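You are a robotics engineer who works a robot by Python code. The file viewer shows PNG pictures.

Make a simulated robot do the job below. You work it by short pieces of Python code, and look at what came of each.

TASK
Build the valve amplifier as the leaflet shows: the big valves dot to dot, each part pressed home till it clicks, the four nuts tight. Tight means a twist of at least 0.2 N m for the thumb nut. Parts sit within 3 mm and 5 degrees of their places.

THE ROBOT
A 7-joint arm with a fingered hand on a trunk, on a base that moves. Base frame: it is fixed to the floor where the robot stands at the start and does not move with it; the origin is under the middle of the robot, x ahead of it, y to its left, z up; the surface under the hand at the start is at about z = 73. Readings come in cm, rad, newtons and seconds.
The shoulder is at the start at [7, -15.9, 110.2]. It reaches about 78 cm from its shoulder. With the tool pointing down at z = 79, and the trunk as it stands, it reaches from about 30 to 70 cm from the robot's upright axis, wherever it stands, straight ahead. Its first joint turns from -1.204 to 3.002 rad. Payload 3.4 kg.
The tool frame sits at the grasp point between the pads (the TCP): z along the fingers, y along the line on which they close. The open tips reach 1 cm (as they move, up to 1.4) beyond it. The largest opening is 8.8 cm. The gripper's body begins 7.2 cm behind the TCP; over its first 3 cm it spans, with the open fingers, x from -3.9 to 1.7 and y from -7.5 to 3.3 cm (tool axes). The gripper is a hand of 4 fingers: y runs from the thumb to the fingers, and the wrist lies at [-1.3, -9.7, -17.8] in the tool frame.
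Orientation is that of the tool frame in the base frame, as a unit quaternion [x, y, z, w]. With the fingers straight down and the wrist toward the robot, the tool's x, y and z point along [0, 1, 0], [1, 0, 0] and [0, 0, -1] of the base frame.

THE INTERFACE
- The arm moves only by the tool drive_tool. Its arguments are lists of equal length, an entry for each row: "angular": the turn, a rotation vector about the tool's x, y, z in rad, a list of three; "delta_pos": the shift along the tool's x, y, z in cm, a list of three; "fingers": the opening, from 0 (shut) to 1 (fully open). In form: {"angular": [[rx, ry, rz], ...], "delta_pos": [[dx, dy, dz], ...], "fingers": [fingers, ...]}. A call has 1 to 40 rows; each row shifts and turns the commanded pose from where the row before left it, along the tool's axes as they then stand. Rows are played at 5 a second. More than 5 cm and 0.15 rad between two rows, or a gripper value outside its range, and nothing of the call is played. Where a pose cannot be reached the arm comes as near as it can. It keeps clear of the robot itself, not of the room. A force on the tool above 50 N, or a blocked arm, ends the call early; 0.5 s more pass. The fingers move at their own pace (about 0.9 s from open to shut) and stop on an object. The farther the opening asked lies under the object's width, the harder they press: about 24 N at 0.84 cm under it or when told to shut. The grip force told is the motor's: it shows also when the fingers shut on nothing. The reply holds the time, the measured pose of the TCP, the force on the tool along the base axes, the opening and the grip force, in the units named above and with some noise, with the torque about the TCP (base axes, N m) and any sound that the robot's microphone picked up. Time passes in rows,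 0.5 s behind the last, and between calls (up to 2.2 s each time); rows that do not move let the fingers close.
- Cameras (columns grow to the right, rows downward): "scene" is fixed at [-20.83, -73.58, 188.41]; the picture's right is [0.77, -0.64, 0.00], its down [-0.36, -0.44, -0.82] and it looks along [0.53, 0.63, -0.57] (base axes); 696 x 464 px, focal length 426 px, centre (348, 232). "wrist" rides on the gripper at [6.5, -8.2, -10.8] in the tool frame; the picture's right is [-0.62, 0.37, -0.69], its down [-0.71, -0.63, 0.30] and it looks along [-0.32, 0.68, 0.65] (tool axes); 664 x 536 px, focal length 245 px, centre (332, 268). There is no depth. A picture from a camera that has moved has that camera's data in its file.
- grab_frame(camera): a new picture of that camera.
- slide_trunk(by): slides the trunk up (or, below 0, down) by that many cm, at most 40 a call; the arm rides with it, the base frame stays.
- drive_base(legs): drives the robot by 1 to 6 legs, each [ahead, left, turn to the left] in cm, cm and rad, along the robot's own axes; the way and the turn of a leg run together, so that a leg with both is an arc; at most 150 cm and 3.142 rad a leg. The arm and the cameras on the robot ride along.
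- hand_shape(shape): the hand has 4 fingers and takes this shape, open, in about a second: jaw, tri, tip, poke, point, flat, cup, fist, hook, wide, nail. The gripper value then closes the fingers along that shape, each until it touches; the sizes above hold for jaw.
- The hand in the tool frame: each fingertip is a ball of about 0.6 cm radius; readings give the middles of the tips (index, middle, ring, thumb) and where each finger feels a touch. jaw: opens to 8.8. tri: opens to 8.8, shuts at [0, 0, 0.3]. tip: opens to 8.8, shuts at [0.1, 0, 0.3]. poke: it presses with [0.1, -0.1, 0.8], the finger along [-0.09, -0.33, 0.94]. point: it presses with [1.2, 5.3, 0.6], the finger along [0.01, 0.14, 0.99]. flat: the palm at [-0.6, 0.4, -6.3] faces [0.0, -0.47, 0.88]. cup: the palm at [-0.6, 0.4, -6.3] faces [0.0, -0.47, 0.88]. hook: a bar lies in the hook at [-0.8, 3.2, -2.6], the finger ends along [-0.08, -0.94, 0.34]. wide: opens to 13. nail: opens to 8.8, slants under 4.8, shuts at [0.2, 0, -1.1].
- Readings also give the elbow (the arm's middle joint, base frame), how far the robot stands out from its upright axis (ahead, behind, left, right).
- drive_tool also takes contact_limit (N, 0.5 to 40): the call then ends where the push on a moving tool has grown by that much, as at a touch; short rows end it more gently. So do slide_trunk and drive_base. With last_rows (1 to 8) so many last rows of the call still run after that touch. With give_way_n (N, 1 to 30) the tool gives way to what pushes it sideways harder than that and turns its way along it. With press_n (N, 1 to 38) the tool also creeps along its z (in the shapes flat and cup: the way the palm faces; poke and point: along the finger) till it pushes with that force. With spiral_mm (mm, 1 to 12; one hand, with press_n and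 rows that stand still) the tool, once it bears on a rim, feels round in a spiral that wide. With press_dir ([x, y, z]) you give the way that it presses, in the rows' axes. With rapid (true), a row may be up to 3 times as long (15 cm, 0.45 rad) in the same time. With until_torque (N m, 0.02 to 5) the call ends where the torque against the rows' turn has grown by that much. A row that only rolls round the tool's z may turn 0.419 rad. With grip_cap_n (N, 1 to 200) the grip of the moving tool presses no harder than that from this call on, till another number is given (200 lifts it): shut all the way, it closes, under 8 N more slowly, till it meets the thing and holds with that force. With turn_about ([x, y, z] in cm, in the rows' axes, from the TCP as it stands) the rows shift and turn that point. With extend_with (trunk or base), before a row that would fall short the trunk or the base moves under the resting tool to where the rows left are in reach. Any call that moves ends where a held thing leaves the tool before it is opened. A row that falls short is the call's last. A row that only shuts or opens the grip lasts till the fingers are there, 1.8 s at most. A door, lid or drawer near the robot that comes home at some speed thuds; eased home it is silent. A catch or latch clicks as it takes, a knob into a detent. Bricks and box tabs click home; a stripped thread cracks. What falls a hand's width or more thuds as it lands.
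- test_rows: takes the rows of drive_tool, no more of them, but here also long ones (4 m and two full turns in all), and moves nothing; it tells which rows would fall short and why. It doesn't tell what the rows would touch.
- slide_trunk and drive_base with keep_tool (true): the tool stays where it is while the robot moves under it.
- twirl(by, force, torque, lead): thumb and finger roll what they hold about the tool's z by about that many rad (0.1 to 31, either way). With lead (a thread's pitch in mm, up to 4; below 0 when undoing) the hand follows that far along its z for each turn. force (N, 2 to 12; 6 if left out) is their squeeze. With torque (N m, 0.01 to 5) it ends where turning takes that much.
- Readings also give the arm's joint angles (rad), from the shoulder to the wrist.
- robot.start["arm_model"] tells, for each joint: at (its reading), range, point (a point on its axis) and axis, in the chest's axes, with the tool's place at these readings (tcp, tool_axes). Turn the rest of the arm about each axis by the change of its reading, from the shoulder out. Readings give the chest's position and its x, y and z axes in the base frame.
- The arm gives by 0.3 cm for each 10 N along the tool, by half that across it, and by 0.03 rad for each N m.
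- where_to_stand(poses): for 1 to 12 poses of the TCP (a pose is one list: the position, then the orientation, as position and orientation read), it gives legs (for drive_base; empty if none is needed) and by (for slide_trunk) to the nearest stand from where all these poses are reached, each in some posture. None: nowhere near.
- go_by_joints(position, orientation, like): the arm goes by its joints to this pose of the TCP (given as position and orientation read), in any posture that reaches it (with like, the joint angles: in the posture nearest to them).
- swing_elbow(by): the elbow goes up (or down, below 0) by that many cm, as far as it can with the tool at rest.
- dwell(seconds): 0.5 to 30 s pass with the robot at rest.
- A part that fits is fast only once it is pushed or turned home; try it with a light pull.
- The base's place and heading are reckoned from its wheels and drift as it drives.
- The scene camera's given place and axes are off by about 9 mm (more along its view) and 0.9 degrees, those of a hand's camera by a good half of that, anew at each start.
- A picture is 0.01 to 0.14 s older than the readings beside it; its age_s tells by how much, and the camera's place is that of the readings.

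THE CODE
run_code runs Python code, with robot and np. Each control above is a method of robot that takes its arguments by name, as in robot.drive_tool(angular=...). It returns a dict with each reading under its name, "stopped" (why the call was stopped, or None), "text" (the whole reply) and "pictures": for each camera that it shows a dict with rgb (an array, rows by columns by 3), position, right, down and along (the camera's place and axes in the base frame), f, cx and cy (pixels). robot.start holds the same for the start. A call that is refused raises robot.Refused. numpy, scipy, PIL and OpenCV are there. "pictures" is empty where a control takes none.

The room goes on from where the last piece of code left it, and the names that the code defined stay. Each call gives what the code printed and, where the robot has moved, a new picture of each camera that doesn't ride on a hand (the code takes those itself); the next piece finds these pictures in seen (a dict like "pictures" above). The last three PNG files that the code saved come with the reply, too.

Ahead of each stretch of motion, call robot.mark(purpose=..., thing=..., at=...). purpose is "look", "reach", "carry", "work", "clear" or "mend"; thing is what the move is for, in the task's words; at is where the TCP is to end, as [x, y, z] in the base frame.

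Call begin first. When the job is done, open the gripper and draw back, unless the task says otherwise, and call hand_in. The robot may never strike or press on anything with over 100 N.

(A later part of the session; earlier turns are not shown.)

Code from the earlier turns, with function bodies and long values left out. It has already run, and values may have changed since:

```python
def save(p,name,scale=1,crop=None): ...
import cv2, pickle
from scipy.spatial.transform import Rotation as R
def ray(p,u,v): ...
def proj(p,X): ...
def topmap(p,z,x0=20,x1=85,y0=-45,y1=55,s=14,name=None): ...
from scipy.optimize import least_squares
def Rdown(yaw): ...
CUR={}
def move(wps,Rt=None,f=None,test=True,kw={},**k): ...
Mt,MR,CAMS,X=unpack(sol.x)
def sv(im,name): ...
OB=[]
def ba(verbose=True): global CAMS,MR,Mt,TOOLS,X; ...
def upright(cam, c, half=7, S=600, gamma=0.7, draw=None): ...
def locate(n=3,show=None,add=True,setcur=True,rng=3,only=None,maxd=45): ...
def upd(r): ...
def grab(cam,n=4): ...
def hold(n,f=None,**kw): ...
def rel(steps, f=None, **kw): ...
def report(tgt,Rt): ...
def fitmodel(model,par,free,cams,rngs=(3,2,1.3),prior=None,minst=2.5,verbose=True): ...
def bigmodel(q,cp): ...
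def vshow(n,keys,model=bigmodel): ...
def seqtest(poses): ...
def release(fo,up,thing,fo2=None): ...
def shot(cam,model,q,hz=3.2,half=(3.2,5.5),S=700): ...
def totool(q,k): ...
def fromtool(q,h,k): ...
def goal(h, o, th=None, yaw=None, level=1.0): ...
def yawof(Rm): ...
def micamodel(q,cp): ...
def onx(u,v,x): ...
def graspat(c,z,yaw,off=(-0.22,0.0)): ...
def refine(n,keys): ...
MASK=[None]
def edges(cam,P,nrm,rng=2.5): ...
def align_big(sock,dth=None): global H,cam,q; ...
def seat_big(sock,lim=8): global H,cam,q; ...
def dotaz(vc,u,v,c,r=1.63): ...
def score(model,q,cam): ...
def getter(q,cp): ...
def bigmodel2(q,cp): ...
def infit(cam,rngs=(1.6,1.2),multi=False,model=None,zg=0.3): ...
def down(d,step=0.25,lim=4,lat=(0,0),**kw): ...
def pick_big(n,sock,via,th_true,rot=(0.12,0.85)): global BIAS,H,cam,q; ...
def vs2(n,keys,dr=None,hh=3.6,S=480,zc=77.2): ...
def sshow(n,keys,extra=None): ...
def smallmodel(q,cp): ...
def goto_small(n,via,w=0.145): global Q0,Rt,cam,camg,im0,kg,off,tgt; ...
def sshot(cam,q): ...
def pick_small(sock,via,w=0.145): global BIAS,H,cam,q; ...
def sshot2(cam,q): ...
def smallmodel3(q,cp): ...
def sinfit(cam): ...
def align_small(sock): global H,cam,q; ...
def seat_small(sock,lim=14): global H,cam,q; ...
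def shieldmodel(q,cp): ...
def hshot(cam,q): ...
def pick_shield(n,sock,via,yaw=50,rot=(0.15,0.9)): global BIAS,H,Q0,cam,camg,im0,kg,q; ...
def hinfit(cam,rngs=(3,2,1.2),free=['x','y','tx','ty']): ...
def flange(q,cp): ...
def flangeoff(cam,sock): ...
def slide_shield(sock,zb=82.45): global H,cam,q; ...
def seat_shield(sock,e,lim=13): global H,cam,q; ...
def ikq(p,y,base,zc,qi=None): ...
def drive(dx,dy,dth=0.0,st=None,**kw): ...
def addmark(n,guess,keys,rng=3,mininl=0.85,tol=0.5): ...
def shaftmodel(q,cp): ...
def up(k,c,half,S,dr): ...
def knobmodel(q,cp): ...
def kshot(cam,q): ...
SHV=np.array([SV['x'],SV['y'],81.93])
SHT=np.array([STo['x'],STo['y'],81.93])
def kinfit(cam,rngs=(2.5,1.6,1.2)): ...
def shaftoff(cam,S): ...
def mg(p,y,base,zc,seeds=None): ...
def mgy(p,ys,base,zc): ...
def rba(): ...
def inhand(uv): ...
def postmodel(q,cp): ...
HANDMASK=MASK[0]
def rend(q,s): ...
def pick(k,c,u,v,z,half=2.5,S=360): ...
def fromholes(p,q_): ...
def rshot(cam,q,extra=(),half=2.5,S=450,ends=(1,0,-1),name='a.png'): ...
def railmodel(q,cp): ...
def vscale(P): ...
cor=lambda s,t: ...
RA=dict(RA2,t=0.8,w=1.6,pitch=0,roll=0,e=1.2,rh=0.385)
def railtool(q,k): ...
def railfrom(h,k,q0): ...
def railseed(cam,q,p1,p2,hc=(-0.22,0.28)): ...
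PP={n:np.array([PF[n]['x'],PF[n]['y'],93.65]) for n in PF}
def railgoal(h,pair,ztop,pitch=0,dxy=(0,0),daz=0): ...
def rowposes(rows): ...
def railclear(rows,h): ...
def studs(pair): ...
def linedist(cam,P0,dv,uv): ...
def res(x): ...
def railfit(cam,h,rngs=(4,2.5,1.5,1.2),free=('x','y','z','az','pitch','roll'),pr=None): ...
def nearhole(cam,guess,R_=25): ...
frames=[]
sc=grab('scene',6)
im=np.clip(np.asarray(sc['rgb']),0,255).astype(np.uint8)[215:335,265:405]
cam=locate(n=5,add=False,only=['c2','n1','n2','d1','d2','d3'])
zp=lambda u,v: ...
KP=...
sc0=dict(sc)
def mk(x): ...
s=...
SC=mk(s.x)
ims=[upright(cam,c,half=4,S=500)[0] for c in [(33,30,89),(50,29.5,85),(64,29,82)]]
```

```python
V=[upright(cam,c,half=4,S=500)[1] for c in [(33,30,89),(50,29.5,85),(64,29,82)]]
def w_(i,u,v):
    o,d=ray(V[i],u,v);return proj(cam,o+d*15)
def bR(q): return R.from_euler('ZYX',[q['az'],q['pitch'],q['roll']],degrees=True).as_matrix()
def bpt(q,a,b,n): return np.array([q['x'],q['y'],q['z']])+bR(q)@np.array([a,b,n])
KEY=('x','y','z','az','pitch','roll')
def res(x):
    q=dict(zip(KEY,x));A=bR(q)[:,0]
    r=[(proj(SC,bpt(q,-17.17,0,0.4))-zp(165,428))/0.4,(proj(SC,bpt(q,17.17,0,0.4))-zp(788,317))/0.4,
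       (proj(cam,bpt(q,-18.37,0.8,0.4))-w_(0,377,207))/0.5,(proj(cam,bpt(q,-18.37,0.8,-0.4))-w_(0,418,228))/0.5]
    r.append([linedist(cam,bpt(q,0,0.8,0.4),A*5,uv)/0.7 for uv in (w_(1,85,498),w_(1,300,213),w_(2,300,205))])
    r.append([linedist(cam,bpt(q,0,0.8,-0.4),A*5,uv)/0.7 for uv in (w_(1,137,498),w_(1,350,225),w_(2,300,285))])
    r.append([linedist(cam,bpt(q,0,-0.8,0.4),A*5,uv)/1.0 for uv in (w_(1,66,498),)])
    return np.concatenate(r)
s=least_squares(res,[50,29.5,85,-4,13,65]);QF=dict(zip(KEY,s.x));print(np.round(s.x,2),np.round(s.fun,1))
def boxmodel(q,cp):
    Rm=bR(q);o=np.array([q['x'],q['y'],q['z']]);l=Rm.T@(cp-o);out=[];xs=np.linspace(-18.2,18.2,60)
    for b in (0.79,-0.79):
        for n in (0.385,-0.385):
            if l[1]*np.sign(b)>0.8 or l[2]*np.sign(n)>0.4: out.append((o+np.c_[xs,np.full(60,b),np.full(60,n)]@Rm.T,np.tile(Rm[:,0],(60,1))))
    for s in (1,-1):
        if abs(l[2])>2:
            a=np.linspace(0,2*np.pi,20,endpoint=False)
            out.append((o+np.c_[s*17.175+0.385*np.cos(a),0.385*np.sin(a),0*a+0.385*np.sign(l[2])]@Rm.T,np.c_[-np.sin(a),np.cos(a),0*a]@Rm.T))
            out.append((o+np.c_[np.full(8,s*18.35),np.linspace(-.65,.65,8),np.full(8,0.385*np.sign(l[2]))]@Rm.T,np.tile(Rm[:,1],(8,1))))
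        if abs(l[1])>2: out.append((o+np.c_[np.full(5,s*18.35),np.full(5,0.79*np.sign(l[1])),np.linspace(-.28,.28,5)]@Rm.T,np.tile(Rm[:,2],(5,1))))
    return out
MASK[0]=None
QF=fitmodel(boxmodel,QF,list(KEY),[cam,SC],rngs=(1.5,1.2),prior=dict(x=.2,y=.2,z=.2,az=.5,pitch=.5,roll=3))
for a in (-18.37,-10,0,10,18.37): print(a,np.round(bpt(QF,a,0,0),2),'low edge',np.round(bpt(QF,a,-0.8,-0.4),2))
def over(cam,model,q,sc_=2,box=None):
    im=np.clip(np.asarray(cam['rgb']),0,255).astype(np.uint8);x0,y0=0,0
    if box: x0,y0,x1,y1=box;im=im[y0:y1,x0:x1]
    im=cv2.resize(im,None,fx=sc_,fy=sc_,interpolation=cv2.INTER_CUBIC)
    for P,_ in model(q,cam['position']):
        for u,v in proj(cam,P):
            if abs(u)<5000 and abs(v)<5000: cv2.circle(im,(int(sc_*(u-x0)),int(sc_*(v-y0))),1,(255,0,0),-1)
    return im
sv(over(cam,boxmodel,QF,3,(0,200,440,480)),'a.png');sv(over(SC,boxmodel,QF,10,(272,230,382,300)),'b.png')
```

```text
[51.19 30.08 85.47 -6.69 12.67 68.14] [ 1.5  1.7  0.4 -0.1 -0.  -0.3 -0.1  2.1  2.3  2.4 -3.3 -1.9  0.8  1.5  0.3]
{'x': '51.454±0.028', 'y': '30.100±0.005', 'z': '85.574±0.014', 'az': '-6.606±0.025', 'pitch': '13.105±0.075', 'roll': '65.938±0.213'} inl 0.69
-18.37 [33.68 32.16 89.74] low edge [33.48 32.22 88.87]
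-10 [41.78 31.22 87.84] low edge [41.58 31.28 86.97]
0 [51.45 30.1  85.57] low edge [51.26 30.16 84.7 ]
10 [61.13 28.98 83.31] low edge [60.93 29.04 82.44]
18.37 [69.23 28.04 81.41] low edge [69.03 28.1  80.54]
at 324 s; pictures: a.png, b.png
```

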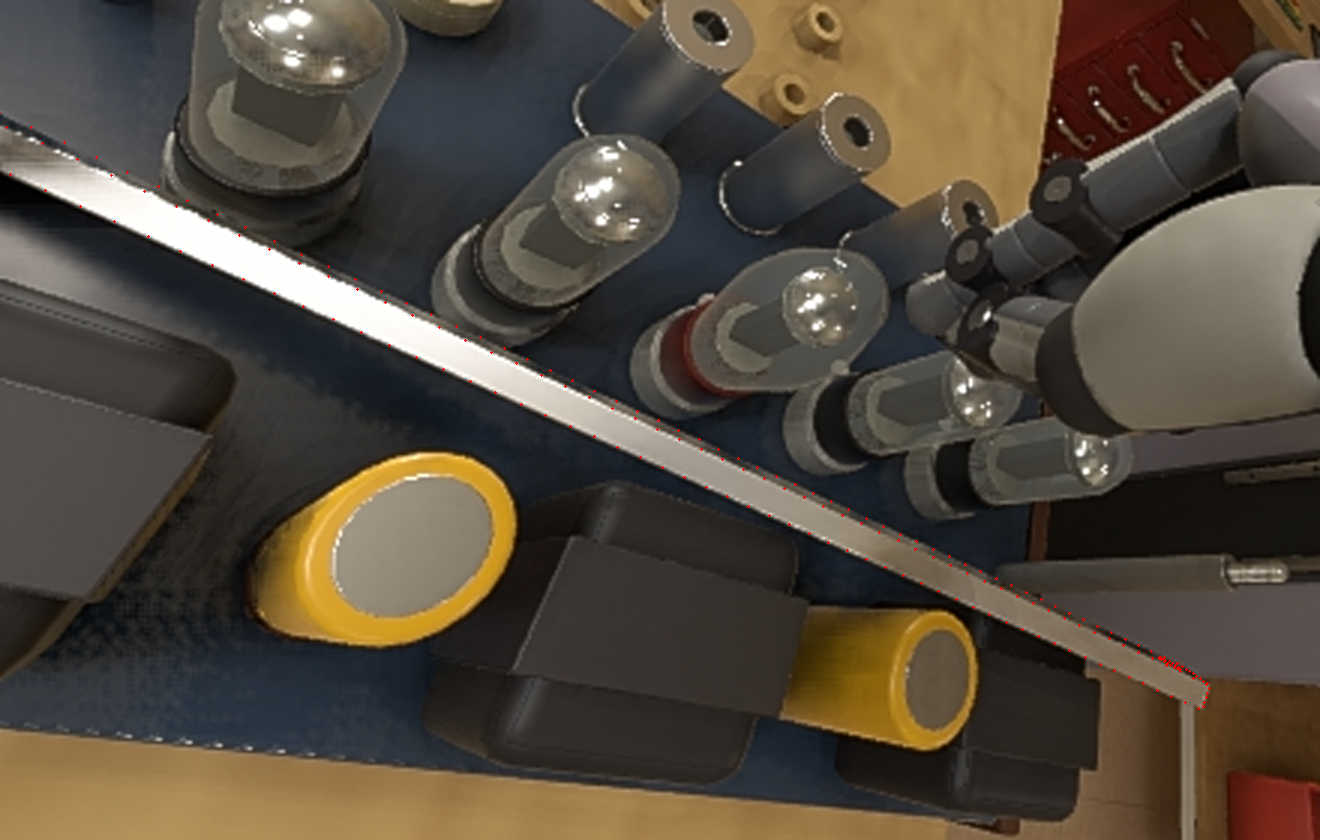

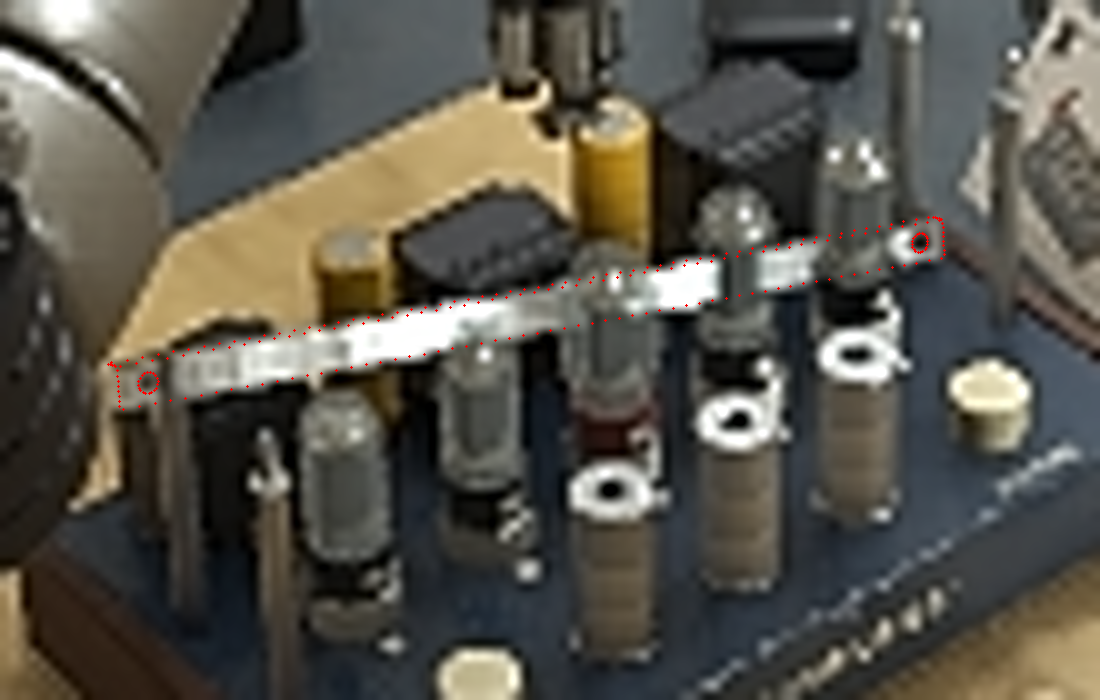

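```python
cam101=cam
c89=CAMS['W89'];c86=CAMS['W86'];c98=CAMS['W98']
ims=[topmap(c,86.5,33,67,22,40,26) for c in (cam101,c89,c86)]
sv(np.hstack(ims),'a.png')
L=[]
for k,c in CAMS.items():
    P=np.array([51.3,32,86]);v=P-c['position'];uv=proj(c,P)
    if v@c['along']>2 and 10<uv[0]<654 and 10<uv[1]<526 and not inhand(uv) and np.linalg.norm(v)<32: L.append((k,round(float(np.linalg.norm(v))),int(np.degrees(np.arctan2(v[1],v[0]))),int(np.degrees(np.arcsin(v[2]/np.linalg.norm(v))))))
print(L)
```

```text
[('W2', 28, 63, -68), ('W13', 17, -28, -74), ('W14', 15, -30, -69), ('W15', 13, -29, -67), ('W16', 13, -27, -66), ('W24', 19, 21, -55), ('W25', 18, 17, -54), ('W26', 16, 17, -51), ('W27', 16, 17, -50), ('W35', 17, 40, -70), ('W36', 16, 38, -71), ('W37', 14, 36, -68), ('W50', 20, 75, -38), ('W51', 20, 74, -35), ('W52', 19, 74, -33), ('W53', 19, 73, -31), ('W56', 22, 57, -34), ('W57', 21, 55, -31), ('W58', 20, 55, -28), ('W61', 26, 44, -29), ('W62', 25, 44, -26), ('W63', 24, 44, -23), ('W66', 29, 44, -38), ('W67', 25, 43, -27), ('W68', 25, 42, -23), ('W71', 25, 55, -45), ('W72', 21, 55, -32), ('W73', 21, 56, -28), ('W74', 23, 7, -64), ('W77', 22, 70, -52), ('W78', 18, 68, -41), ('W79', 16, 68, -36), ('W89', 24, -84, -67), ('W98', 22, -139, -69), ('W99', 22, -158, -64), ('W100', 22, -158, -65), ('W101', 22, -158, -65)]
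at 324 s; pictures: a.png
```

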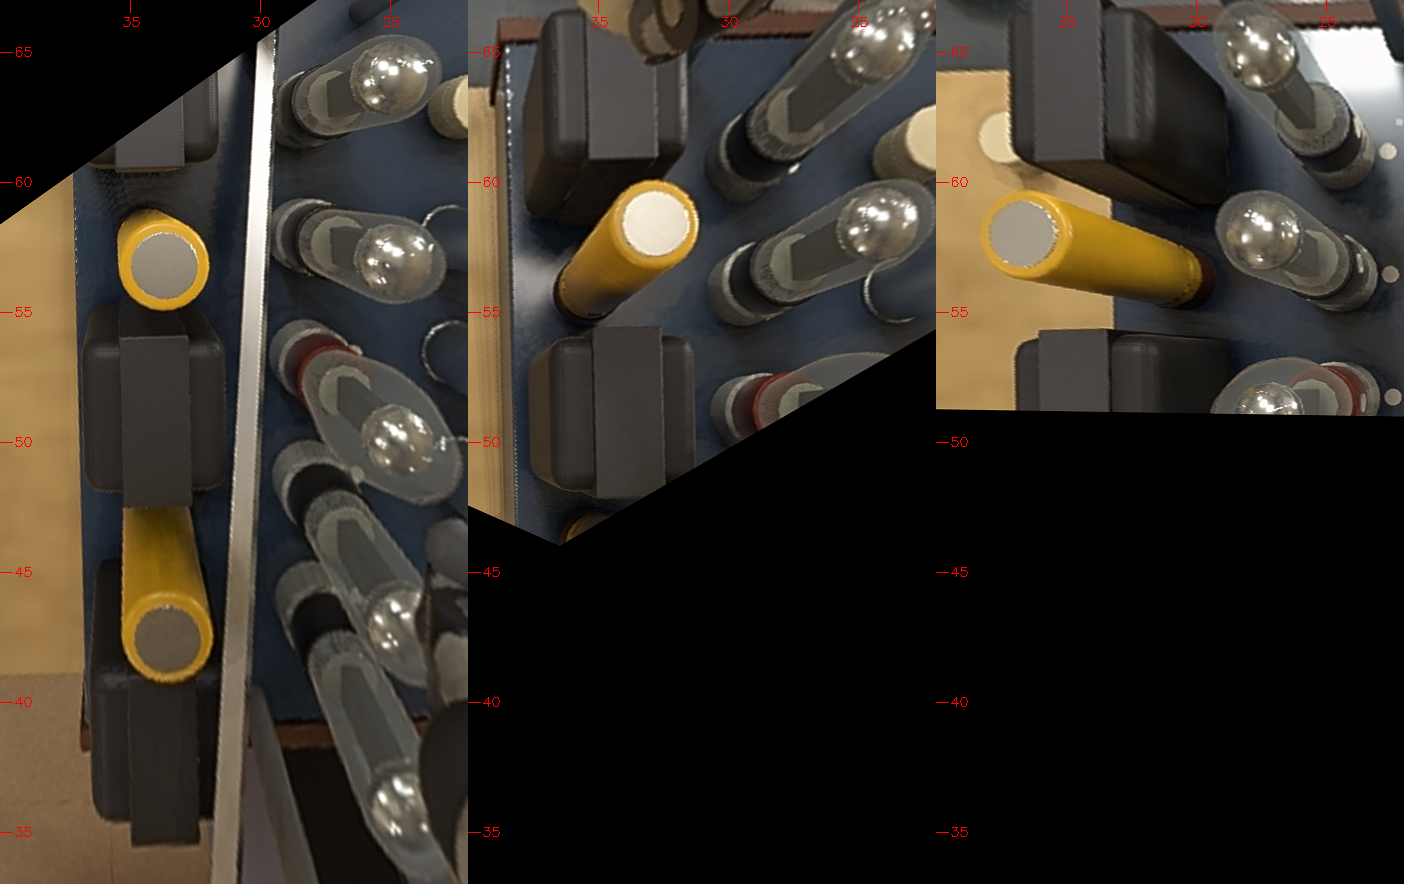

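```python
cam=cam101;CUR['p'],CUR['R']=TOOLS['W101'][0].copy(),TOOLS['W101'][1].copy()
RB=dict(RA,x=52.3,y=-25.75,z=75.04,az=1.1,pitch=0,roll=0)
tgt,Rt=graspat((RB['x'],RB['y']),75.3,RB['az']-90,off=(-0.1,-0.15))
robot.mark(purpose='reach',thing='rail',at=tgt.tolist())
hov=tgt+[0,0,2.0]
r=move([(51.8,12,96),(52.4,-25.5,88),hov],Rt,0.36,round_=9,rot=(0,0.7),fr=(0,0.4))
cam=locate();report(hov,Rt)
MASK[0]=HANDMASK
q=fitmodel(railmodel,RB,['x','y','az','z'],[cam],rngs=(4,2.5,1.5,1.2));MASK[0]=None
print(np.round(railtool(q,cam['key'])[0],2));rshot(cam,q);save(cam,'b.png',1.5)
```

```text
stopped: None | clock=329.6 position=[52.07, -25.88, 77.34] contact_force=[0.5, 0.4, -0.7] wrist_torque=[-0.02, -0.03, -0.03] width=3.13 grasp_force=0.0 joint angles=[1.71, 0.867, -0.044, 1.213, 1.67, 0.611, -0.777] yaw=-89.2 zaxis [ 0.  0. -1.]
   > joints allow a turn about the tool's z of: [0.873, -0.349]
   rows 22 err [-0.22 -0.    0.04] rot err [ 0.     0.    -0.003]
W102 tool [ 52.31 -25.9   77.33] corr [0. 0. 0. 0. 0. 0.] marks []
   err [-0.09 -0.01  0.03] rot err [-0.    -0.    -0.003]
{'x': '52.499±0.005', 'y': '-25.588±0.004', 'az': '0.653±0.012', 'z': '75.095±0.005'} inl 0.64
[ 0.19 -0.31  2.23]
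at 330 s; pictures: scene, a.png, b.png
```

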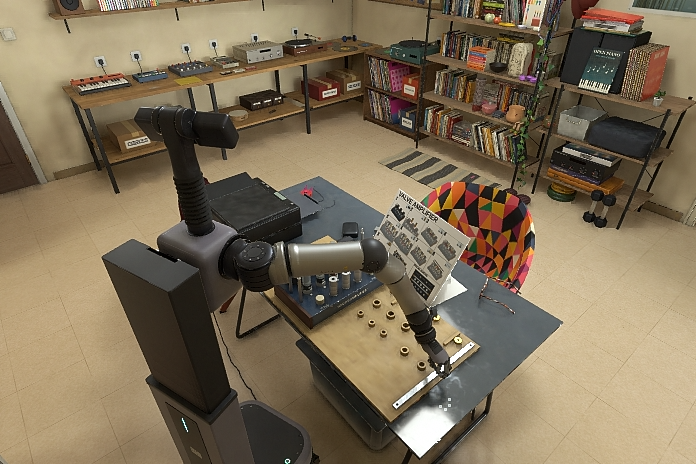

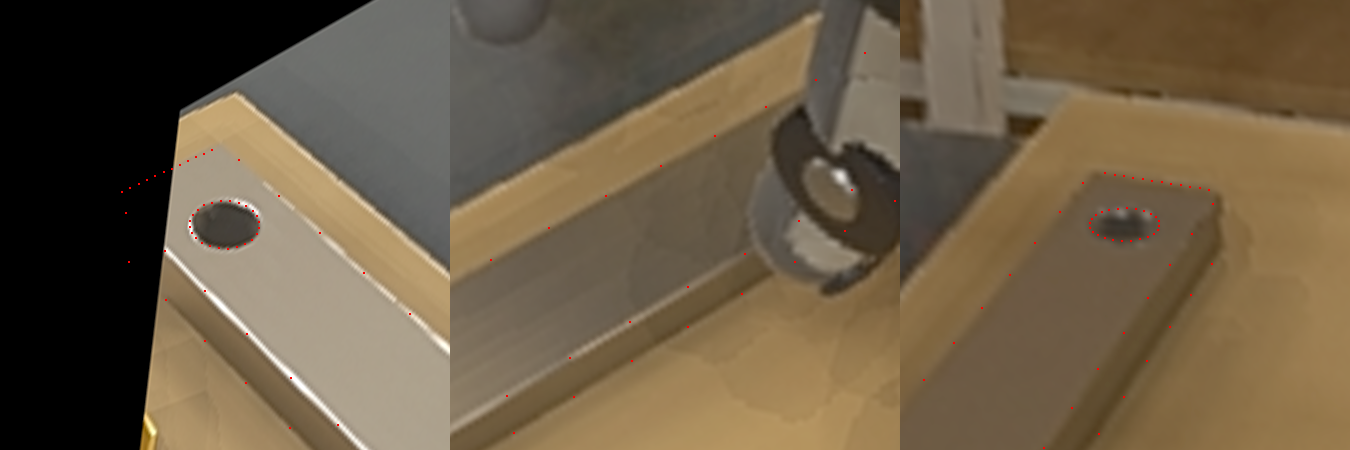

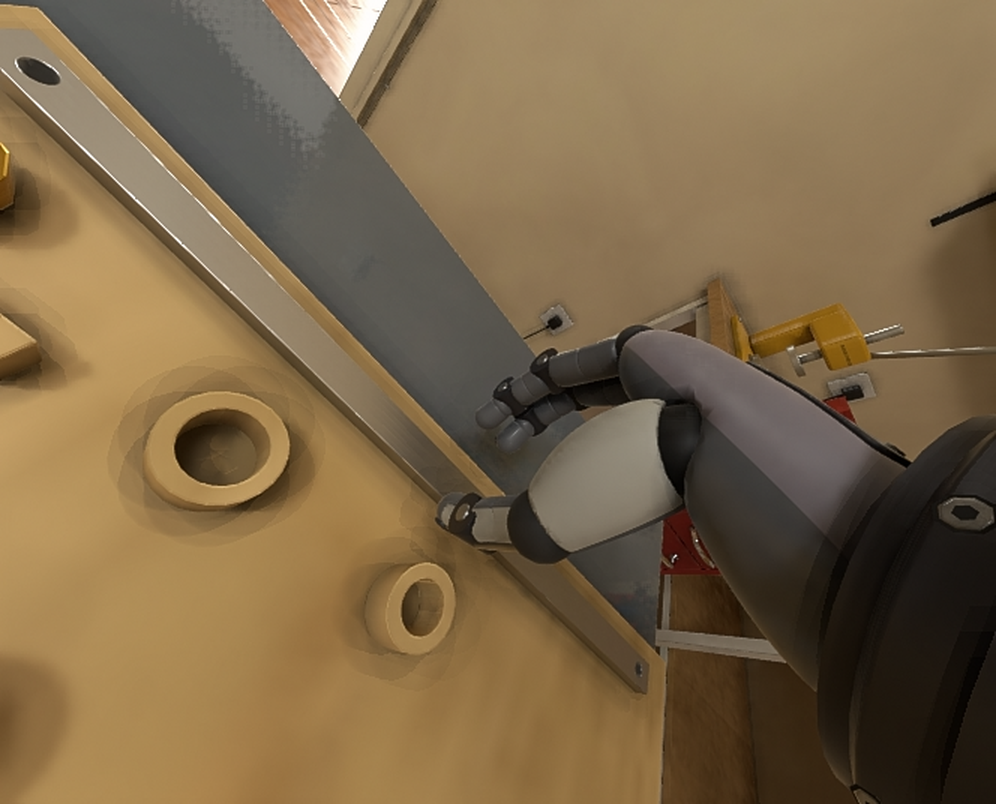

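```python
RBq=q
d=CUR['R']@np.array([0.34,-0.16,1.97])
r=move([CUR['p']+d],Rdown(q['az']-90),0.36,v=0.8,nmin=4)
r=hold(1,0.0,grip_cap_n=6);print(r['fingertips'])
cam=locate();MASK[0]=HANDMASK
q=fitmodel(railmodel,q,['x','y','az','z'],[cam],rngs=(4,2,1.3));MASK[0]=None
HR=railtool(q,cam['key']);print(np.round(HR[0],2),np.round(HR[1][:,0],4))
```

```text
stopped: None | clock=330.9 position=[52.47, -25.61, 75.48] contact_force=[0.5, -0.7, -0.1] wrist_torque=[0.0, 0.03, 0.01] width=3.13 grasp_force=0.0 joint angles=[1.595, 0.853, 0.03, 1.126, 1.712, 0.606, -0.801] yaw=-89.2 zaxis [ 0.  0. -1.]
   > joints allow a turn about the tool's z of: [0.698, -0.349]
   rows 4 err [-0.06  0.11  0.12] rot err [0.    0.    0.004]
stopped: None | clock=332.8 position=[52.58, -25.57, 75.48] contact_force=[0.0, 0.0, 1.0] wrist_torque=[-0.02, 0.03, 0.03] width=1.12 grasp_force=5.9 joint angles=[1.597, 0.853, 0.03, 1.126, 1.71, 0.606, -0.803] yaw=-89.2 zaxis [ 0.  0. -1.]
   > mean force: [-0.21, -0.22, 0.52]
   > touch: [[0.68, 0.64, 0.45], [-0.76, 0.72, 0.52], -, [-0.03, -0.82, 0.45]]
   > joints allow a turn about the tool's z of: [0.698, -0.349]
[[0.66, 1.07, 0.44], [-0.79, 1.08, 0.32], [-2.05, -0.63, -5.16], [-0.05, -1.36, 0.12]]
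W103 tool [ 52.69 -25.67  75.5 ] corr [0. 0. 0. 0. 0. 0.] marks []
{'x': '52.518±0.005', 'y': '-25.547±0.004', 'az': '0.641±0.013', 'z': '75.077±0.004'} inl 0.65
[-0.17 -0.13  0.42] [1.     0.0051 0.0003]
at 333 s; pictures: scene
```

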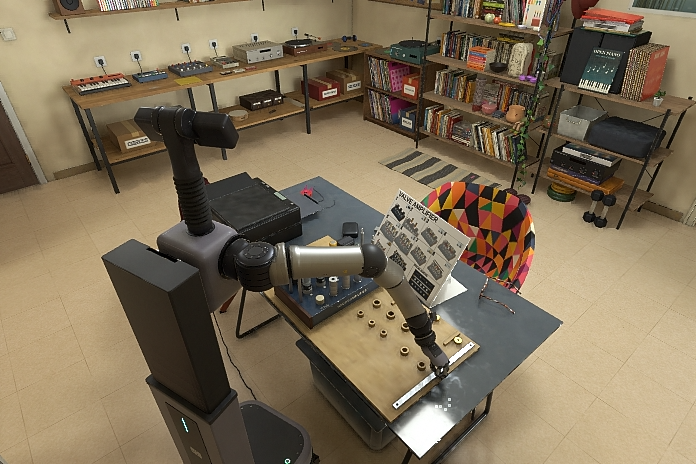

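```python
robot.mark(purpose='reach',thing='rail',at=(CUR['p']-[0,0,0.35]).tolist())
r=rel([(0,0,0),(0,0,-0.18),(0,0,-0.17)],f=[0.24,0.24,0.24]);print(r['fingertips'])
r=hold(1,0.0,grip_cap_n=6);print(r['fingertips'])
cam=locate();MASK[0]=HANDMASK
q=fitmodel(railmodel,q,['x','y','az','z'],[cam],rngs=(4,2,1.3));MASK[0]=None
HR=railtool(q,cam['key']);print(np.round(HR[0],2),np.round(HR[1][:,0],4))
sv(upright(cam,CUR['p'],half=2.5,S=700)[0],'a.png')
```

```text
stopped: None | clock=334.8 position=[52.54, -25.9, 75.26] contact_force=[-1.7, -0.1, 5.3] wrist_torque=[0.05, -0.01, 0.0] width=1.93 grasp_force=0.0 joint angles=[1.578, 0.852, 0.042, 1.108, 1.719, 0.606, -0.808] yaw=-89.3 zaxis [ 0.002 -0.002 -1.   ]
   > touch: [[0.97, 1.65, 1.1], -, -, [0.24, -2.02, 0.96]]
   > joints allow a turn about the tool's z of: [0.698, -0.349]
[[0.71, 1.65, 0.4], [-0.68, 1.69, 0.26], [-2.05, -0.6, -4.65], [-0.02, -1.7, 0.28]]
stopped: None | clock=335.7 position=[52.4, -25.97, 75.32] contact_force=[-0.3, -4.1, 5.9] wrist_torque=[-0.13, -0.04, -0.08] width=1.07 grasp_force=5.5 joint angles=[1.58, 0.852, 0.037, 1.108, 1.716, 0.609, -0.803] yaw=-89.3 zaxis [ 0.002 -0.008 -1.   ]
   > mean force: [-1.14, -1.91, 5.2]
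   > touch: [[0.6, 1.29, 0.98], -, -, [-0.05, -1.02, 0.32]]
   > joints allow a turn about the tool's z of: [0.698, -0.349]
[[0.88, 1.09, 0.48], [-0.64, 1.18, 0.34], [-2.05, -0.6, -4.65], [0.03, -1.49, 0.37]]
W104 tool [ 52.54 -25.98  75.34] corr [0. 0. 0. 0. 0. 0.] marks []
{'x': '52.420±0.005', 'y': '-25.772±0.004', 'az': '0.698±0.013', 'z': '75.077±0.004'} inl 0.62
[-0.12 -0.22  0.26] [1.     0.002  0.0016]
at 336 s; pictures: scene, a.png
```

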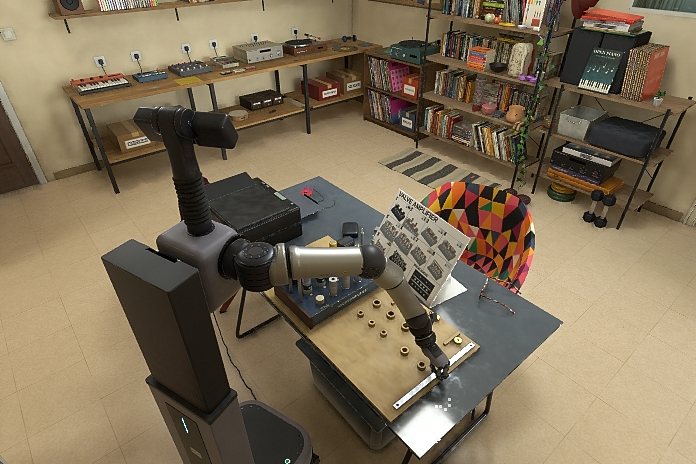

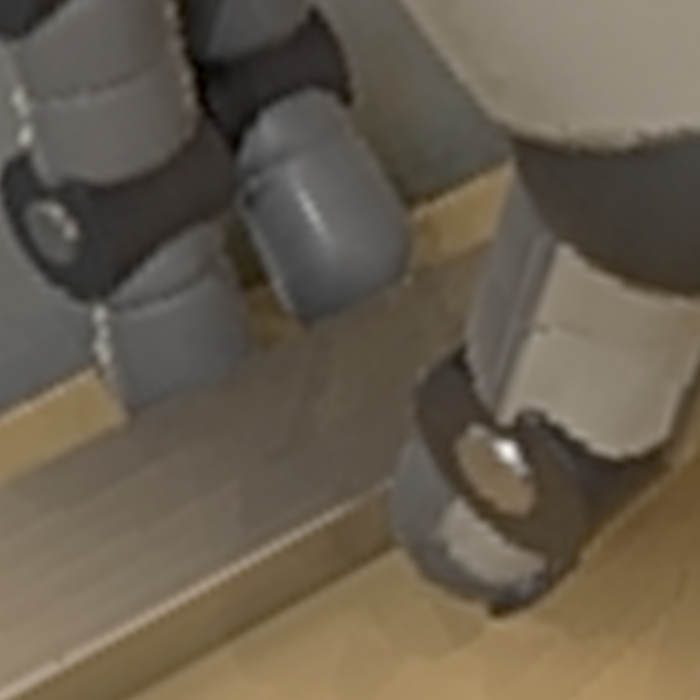

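```python
robot.mark(purpose='carry',thing='rail',at=[51.5,22.8,92.8])
r=rel([(0,0,0.15),(0,0,0.15),(0,0,0),(0,0,0),(0,0,0),(0,0,0.3),(0,0,0.5),(0,0,0.4)]);print(r['fingertips'])
def watch(h,n,dt=0.5,rngs=(7,4,2.5,1.5,1.2),fit=None):
    global cam
    for i in range(n):
        cam=locate(n=1,add=False,only=['zz'][:0] or ['n4'])
        MASK[0]=HANDMASK
        try: q=fitmodel(railmodel,railfrom(h,cam['key'],RA),['x','y','z','az','pitch','roll'],[cam],rngs=rngs,prior=dict(roll=1,x=.04,y=.1,z=.1),verbose=False)
        finally: MASK[0]=None
        h=railtool(q,cam['key']);r=CUR['r']
        print('   t',r['clock'],'in tool',np.round(h[0],2),'yaw %.2f pitch %.2f roll %.1f'%(np.degrees(h[1][1,0]),np.degrees(h[1][2,0]),q['roll']),r['fingertips'][:2],r['fingertips'][3],r['grasp_force'])
        if i<n-1: r=upd(robot.dwell(seconds=dt))
    return q,h
q,HR2=watch(HR,5)
rshot(cam,q)
```

```text
stopped: None | clock=337.8 position=[52.58, -25.72, 76.44] contact_force=[0.6, 0.1, -0.6] wrist_torque=[-0.01, -0.03, -0.03] width=1.04 grasp_force=5.6 joint angles=[1.656, 0.864, 0.0, 1.168, 1.689, 0.618, -0.794] yaw=-89.2 zaxis [ 0.002  0.    -1.   ]
   > touch: [[0.79, 0.63, 0.48], [-0.82, 0.71, 0.24], -, [-0.04, -0.88, 0.42]]
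   > joints allow a turn about the tool's z of: [0.698, -0.349]
[[0.82, 0.94, 0.36], [-0.63, 1.11, 0.33], [-2.13, -0.35, -5.49], [-0.06, -1.38, 0.18]]
W105 tool [ 52.7  -25.75  76.5 ] corr [0. 0. 0. 0. 0. 0.] marks []
   t 337.8 in tool [-2.58 -0.08  0.37] yaw -2.33 pitch -2.48 roll -3.5 [[0.82, 0.94, 0.36], [-0.63, 1.11, 0.33]] [-0.06, -1.38, 0.18] 5.6
W106 tool [ 52.7  -25.74  76.5 ] corr [0. 0. 0. 0. 0. 0.] marks []
   t 338.3 in tool [-2.58 -0.06  0.4 ] yaw -2.42 pitch -2.64 roll -3.7 [[0.82, 0.94, 0.36], [-0.63, 1.11, 0.33]] [-0.06, -1.38, 0.18] 5.9
W107 tool [ 52.7  -25.74  76.5 ] corr [0. 0. 0. 0. 0. 0.] marks []
   t 338.8 in tool [-2.59 -0.07  0.4 ] yaw -2.40 pitch -2.66 roll -3.6 [[0.82, 0.94, 0.36], [-0.63, 1.11, 0.33]] [-0.06, -1.38, 0.18] 5.8
W108 tool [ 52.7  -25.74  76.5 ] corr [0. 0. 0. 0. 0. 0.] marks []
   t 339.3 in tool [-2.59 -0.06  0.4 ] yaw -2.41 pitch -2.68 roll -3.5 [[0.82, 0.94, 0.36], [-0.63, 1.11, 0.33]] [-0.06, -1.38, 0.18] 6.1
W109 tool [ 52.7  -25.74  76.52] corr [0. 0. 0. 0. 0. 0.] marks []
Traceback (most recent call last):
  File "code140", line 14, in <module>
    q,HR2=watch(HR,5)
          ~~~~~^^^^^^
  File "code140", line 8, in watch
    try: q=fitmodel(railmodel,railfrom(h,cam['key'],RA),['x','y','z','az','pitch','roll'],[cam],rngs=rngs,prior=dict(roll=1,x=.04,y=.1,z=.1),verbose=False)
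           ~~~~~~~~^^^^^^^^^^^^^^^^^^^^^^^^^^^^^^^^^^^^^^^^^^^^^^^^^^^^^^^^^^^^^^^^^^^^^^^^^^^^^^^^^^^^^^^^^^^^^^^^^^^^^^^^^^^^^^^^^^^^^^^^^^^^^^^^^^^^^^^^
  File "code38", line 33, in fitmodel
    s=least_squares(res,[par[k] for k in free],loss='cauchy',x_scale='jac');par.update(zip(free,s.x))
  File "code38", line 31, in res
    r=[((proj(c,pts(q,c)[0])-Q)*N).sum(1)[ok]/0.3 for c,(Q,N,ok) in zip(cams,data)]
         ~~~~~~~~~~~~~~~~~~~^~
ValueError: operands could not be broadcast together with shapes (168,2) (216,2)
at 340 s; pictures: scene
```

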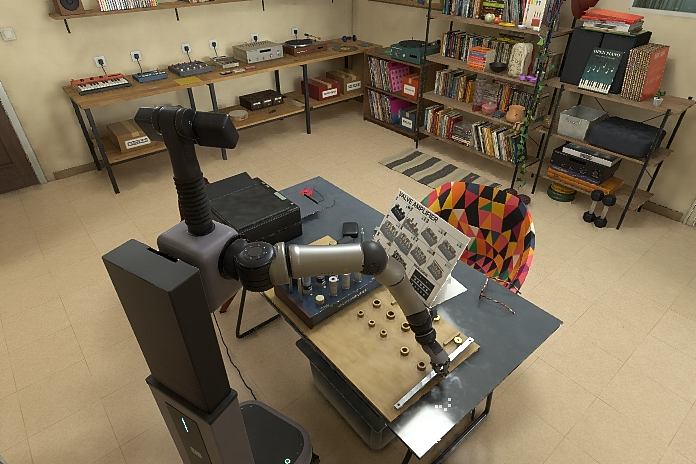

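```python
ims=[np.clip(np.asarray(CAMS[k]['rgb']),0,255).astype(np.uint8) for k in ('W104','W105','W107','W109')]
sv(np.vstack([np.hstack(ims[:2]),np.hstack(ims[2:])]),'a.png')
d=np.abs(ims[3].astype(int)-ims[1]).max(2);print((d>40).sum(),(np.abs(ims[2].astype(int)-ims[3]).max(2)>40).sum())
sv(upright(cam,CUR['p'],half=2.5,S=700)[0],'b.png')
```

```text
1986 1958
at 340 s; pictures: a.png, b.png
```

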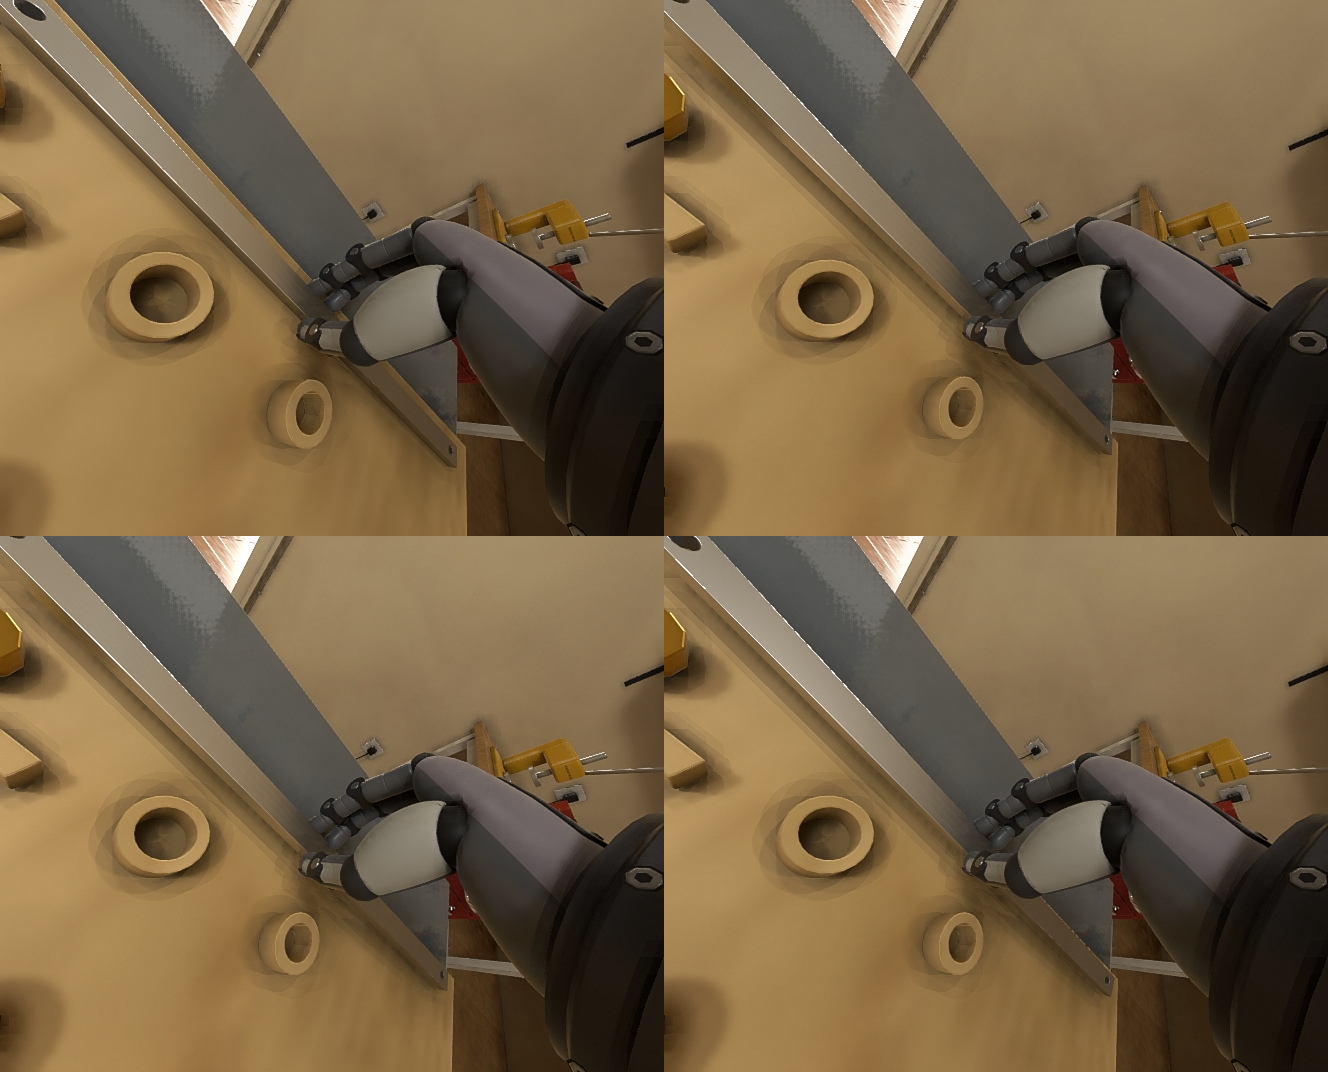

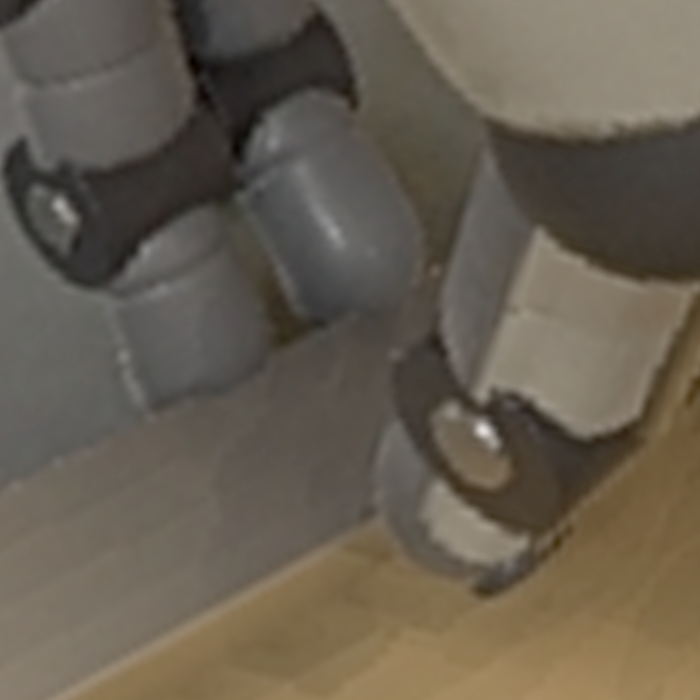

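```python
def railpts():
    Lh=17.175;w=RA['w']/2;t=RA['t'];rh=RA['rh'];P=[];T=[]
    xs=np.r_[np.linspace(-18,-7,24),np.linspace(2,18,60)]
    for y,z in ((w,0),(-w,0),(w,-t)):
        P.append(np.c_[xs,0*xs+y,0*xs+z]);T.append(np.tile([1,0,0],(len(xs),1)))
    for s in (1,-1):
        a=np.linspace(0,2*np.pi,24,endpoint=False);P.append(np.c_[s*Lh+rh*np.cos(a),rh*np.sin(a),0*a]);T.append(np.c_[-np.sin(a),np.cos(a),0*a])
    ys=np.linspace(-.6,.6,10);P.append(np.c_[0*ys-18.37,ys,0*ys]);T.append(np.tile([0,1,0],(10,1)))
    return np.vstack(P),np.vstack(T).astype(float)
RP,RT=railpts()
FLIP=np.diag([1.,-1,-1])
def hpar(x): return np.array(x[:3]),R.from_euler('ZYX',[x[3],-x[4],x[5]],degrees=True).as_matrix()@FLIP
def hfit(cam,x0,sg=(.04,.06,.06,5,5,2),rngs=(3,2,1.4,1.2),xp=None,verbose=True,search=True):
    # x: rail's top centre in the tool frame, yaw, pitch (far end down +), roll
    t,Rt=TOOLS[cam['key']];xp=np.array(x0 if xp is None else xp,float);x=np.array(x0,float);MASK[0]=HANDMASK
    def W(x):
        o,Rm=hpar(x);return t+(o+RP@Rm.T)@Rt.T,RT@(Rt@Rm).T
    def normals(x):
        P,T=W(x);uv=proj(cam,P);tt=proj(cam,P+T*0.01)-uv;N=np.c_[tt[:,1],-tt[:,0]];return uv,N/np.linalg.norm(N,axis=1)[:,None]
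    try:
        if search:
            g=cv2.GaussianBlur(np.asarray(cam['rgb']).astype(np.float32),(0,0),0.8);gx=cv2.Sobel(g,cv2.CV_32F,1,0)/8;gy=cv2.Sobel(g,cv2.CV_32F,0,1)/8
            hm=np.zeros((536,664),np.uint8);cv2.fillPoly(hm,[HANDMASK.astype(np.int32)],1);best=(-1,x)
            for dy in np.arange(-4,4.1,0.25):
                for dp in np.arange(-4,4.1,0.25):
                    y=x+[0,0,0,dy,dp,0];uv,N=normals(y);i=np.round(uv-0.5).astype(int);ok=(i[:,0]>0)&(i[:,0]<663)&(i[:,1]>0)&(i[:,1]<535);i=i[ok];N=N[ok]
                    v=np.minimum(np.abs(gx[i[:,1],i[:,0]]*N[:,:1]+gy[i[:,1],i[:,0]]*N[:,1:]).max(1),6)*(1-hm[i[:,1],i[:,0]]);sc_=v.sum()
                    if sc_>best[0]: best=(sc_,y)
            x=best[1]
        for rng in rngs:
            uv,N=normals(x);off,st=edges(cam,uv,N,rng);ok=(st>2)&(uv[:,0]>2)&(uv[:,0]<662)&(uv[:,1]>2)&(uv[:,1]<534);Q=uv+off[:,None]*N
            def res(x):
                e=((proj(cam,W(x)[0])-Q)*N).sum(1)[ok]/0.3
                return np.r_[0.5*np.sign(e)*np.sqrt(np.log1p(e*e)),(x-xp)/sg]
            s=least_squares(res,x,x_scale=[.05,.05,.05,.2,.2,1]);x=s.x
    finally: MASK[0]=None
    q=railfrom(hpar(x),cam['key'],RA)
    if verbose: print(cam['key'],'in hand',np.round(x,2),'inl %.2f'%(np.sum(np.abs(s.fun[:-6])<0.58)/len(RP)),'ends',np.round(rend(q,-1),2),np.round(rend(q,1),2))
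    return x,q
XP=np.array([-0.12,-0.2,0.26,0,0,0])
for k in ('W104','W105','W106','W107','W108','W109'):
    c=CAMS[k];c['key']=k;x,q=hfit(c,XP)
rshot(cam,q)
```

```text
W104 in hand [-0.15 -0.22  0.27  0.05 -0.03 -1.52] inl 0.88 ends [ 35.22 -26.    75.04] [ 69.56 -25.54  75.11]
W105 in hand [-0.17 -0.17  0.29 -2.2  -2.3  -3.64] inl 0.72 ends [ 35.39 -26.5   75.49] [ 69.66 -24.66  76.92]
W106 in hand [-0.13 -0.2   0.24 -2.31 -2.48 -3.33] inl 0.74 ends [ 35.43 -26.49  75.52] [ 69.7  -24.59  77.  ]
W107 in hand [-0.13 -0.19  0.25 -2.3  -2.51 -3.38] inl 0.75 ends [ 35.43 -26.49  75.5 ] [ 69.7 -24.6  77. ]
W108 in hand [-0.13 -0.26  0.15 -1.74 -1.74 -3.43] inl 0.70 ends [ 35.41 -26.26  75.83] [ 69.71 -24.7   76.87]
W109 in hand [ -0.16  -0.33   0.3   -0.54  -0.9  -10.69] inl 0.63 ends [ 35.37 -25.83  75.95] [ 69.7  -24.99  76.49]
at 340 s; pictures: a.png
```

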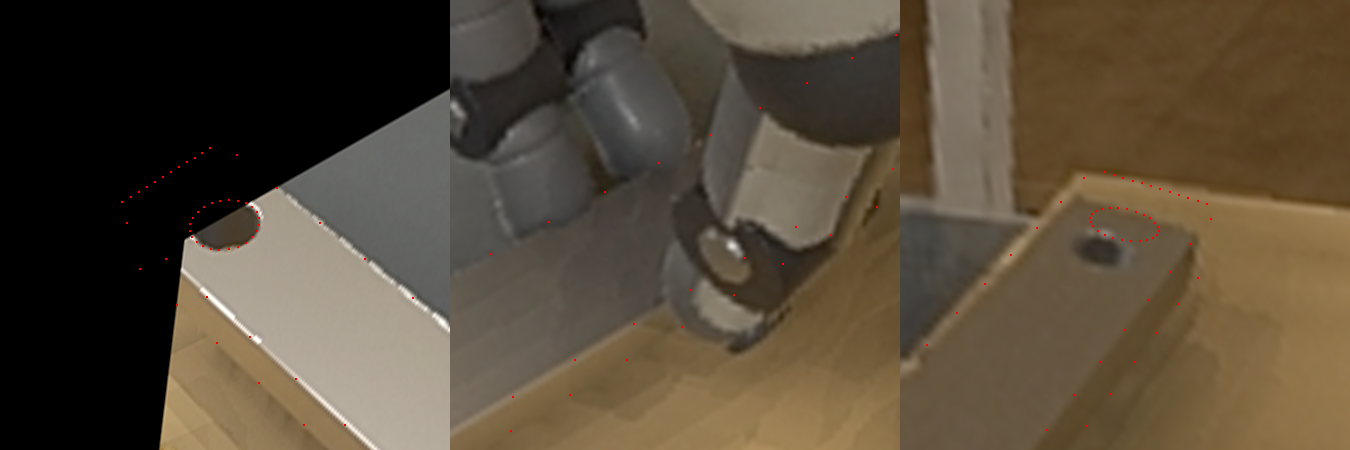

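```python
rows=[]
for box,sc_ in (((0,0,90,70),3),((290,265,380,355),3),((405,405,465,470),4)):
    ims=[]
    for k in ('W104','W105','W107','W108','W109'):
        im=np.clip(np.asarray(CAMS[k]['rgb']),0,255).astype(np.uint8)[box[1]:box[3],box[0]:box[2]]
        im=(255*(im/255.)**0.7).astype(np.uint8)
        ims.append(cv2.resize(im,(290,int(290*im.shape[0]/im.shape[1])),interpolation=cv2.INTER_CUBIC))
    rows.append(np.hstack(ims))
sv(np.vstack(rows),'a.png');print(CUR['r']['text'])
```

```text
clock: 339.8
position: [52.59, -25.71, 76.46]
orientation: [1.0, 0.007, 0.0, 0.0]
contact_force: [0.3, 0.3, -0.3]
mean force: [-0.27, -0.12, -0.76]
wrist_torque: [-0.02, 0.0, -0.01]
width: 0.9
grasp_force: 6.0
shape: tri
fingertips: [[0.65, 0.84, 0.33], [-0.69, 0.88, 0.23], [-2.1, -0.27, -5.44], [-0.05, -0.9, 0.27]]
joint angles: [1.658, 0.864, 0.002, 1.168, 1.689, 0.618, -0.794]
elbow: [36.48, -9.79, 119.29]
trunk travel left (down, up): [-82.8, 1.2]
robot x, y, heading: [0.11, 15.9, 0.356]
stands out: [46.3, 25.4, 26.4, 61.7]
chest position: [0.07, 16.0, 120.56]
chest axes: [[0.9371, 0.349, -0.0005], [-0.349, 0.9371, 0.002], [0.0012, -0.0017, 1.0]]
at 340 s; pictures: a.png
```

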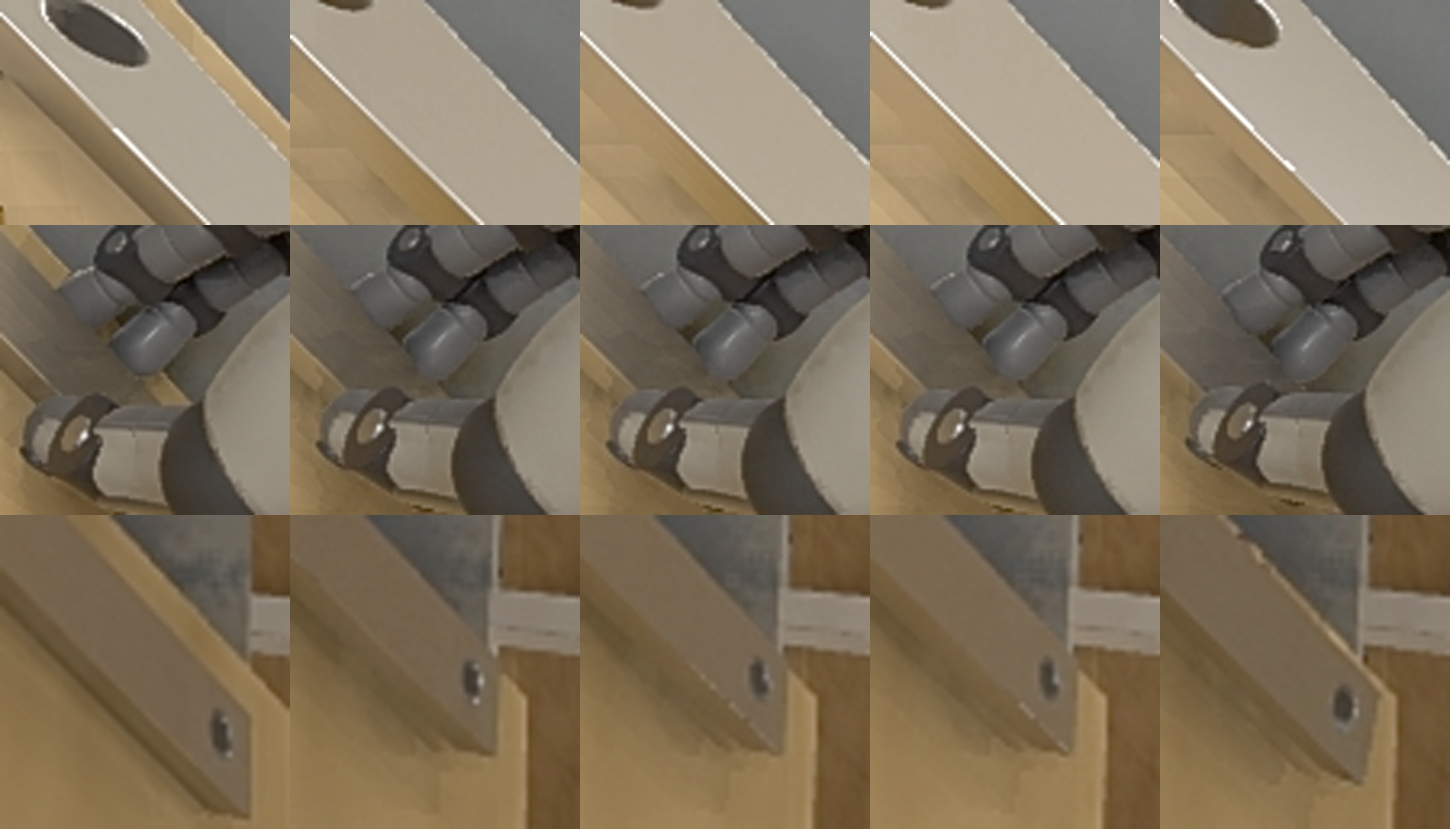

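```python
cam=locate(add=False,only=['n4']);save(cam,'a.png',1.5)
sv(upright(cam,CUR['p'],half=2.5,S=700)[0],'b.png')
```

```text
W110 tool [ 52.7  -25.74  76.52] corr [0. 0. 0. 0. 0. 0.] marks []
at 340 s; pictures: a.png, b.png
```

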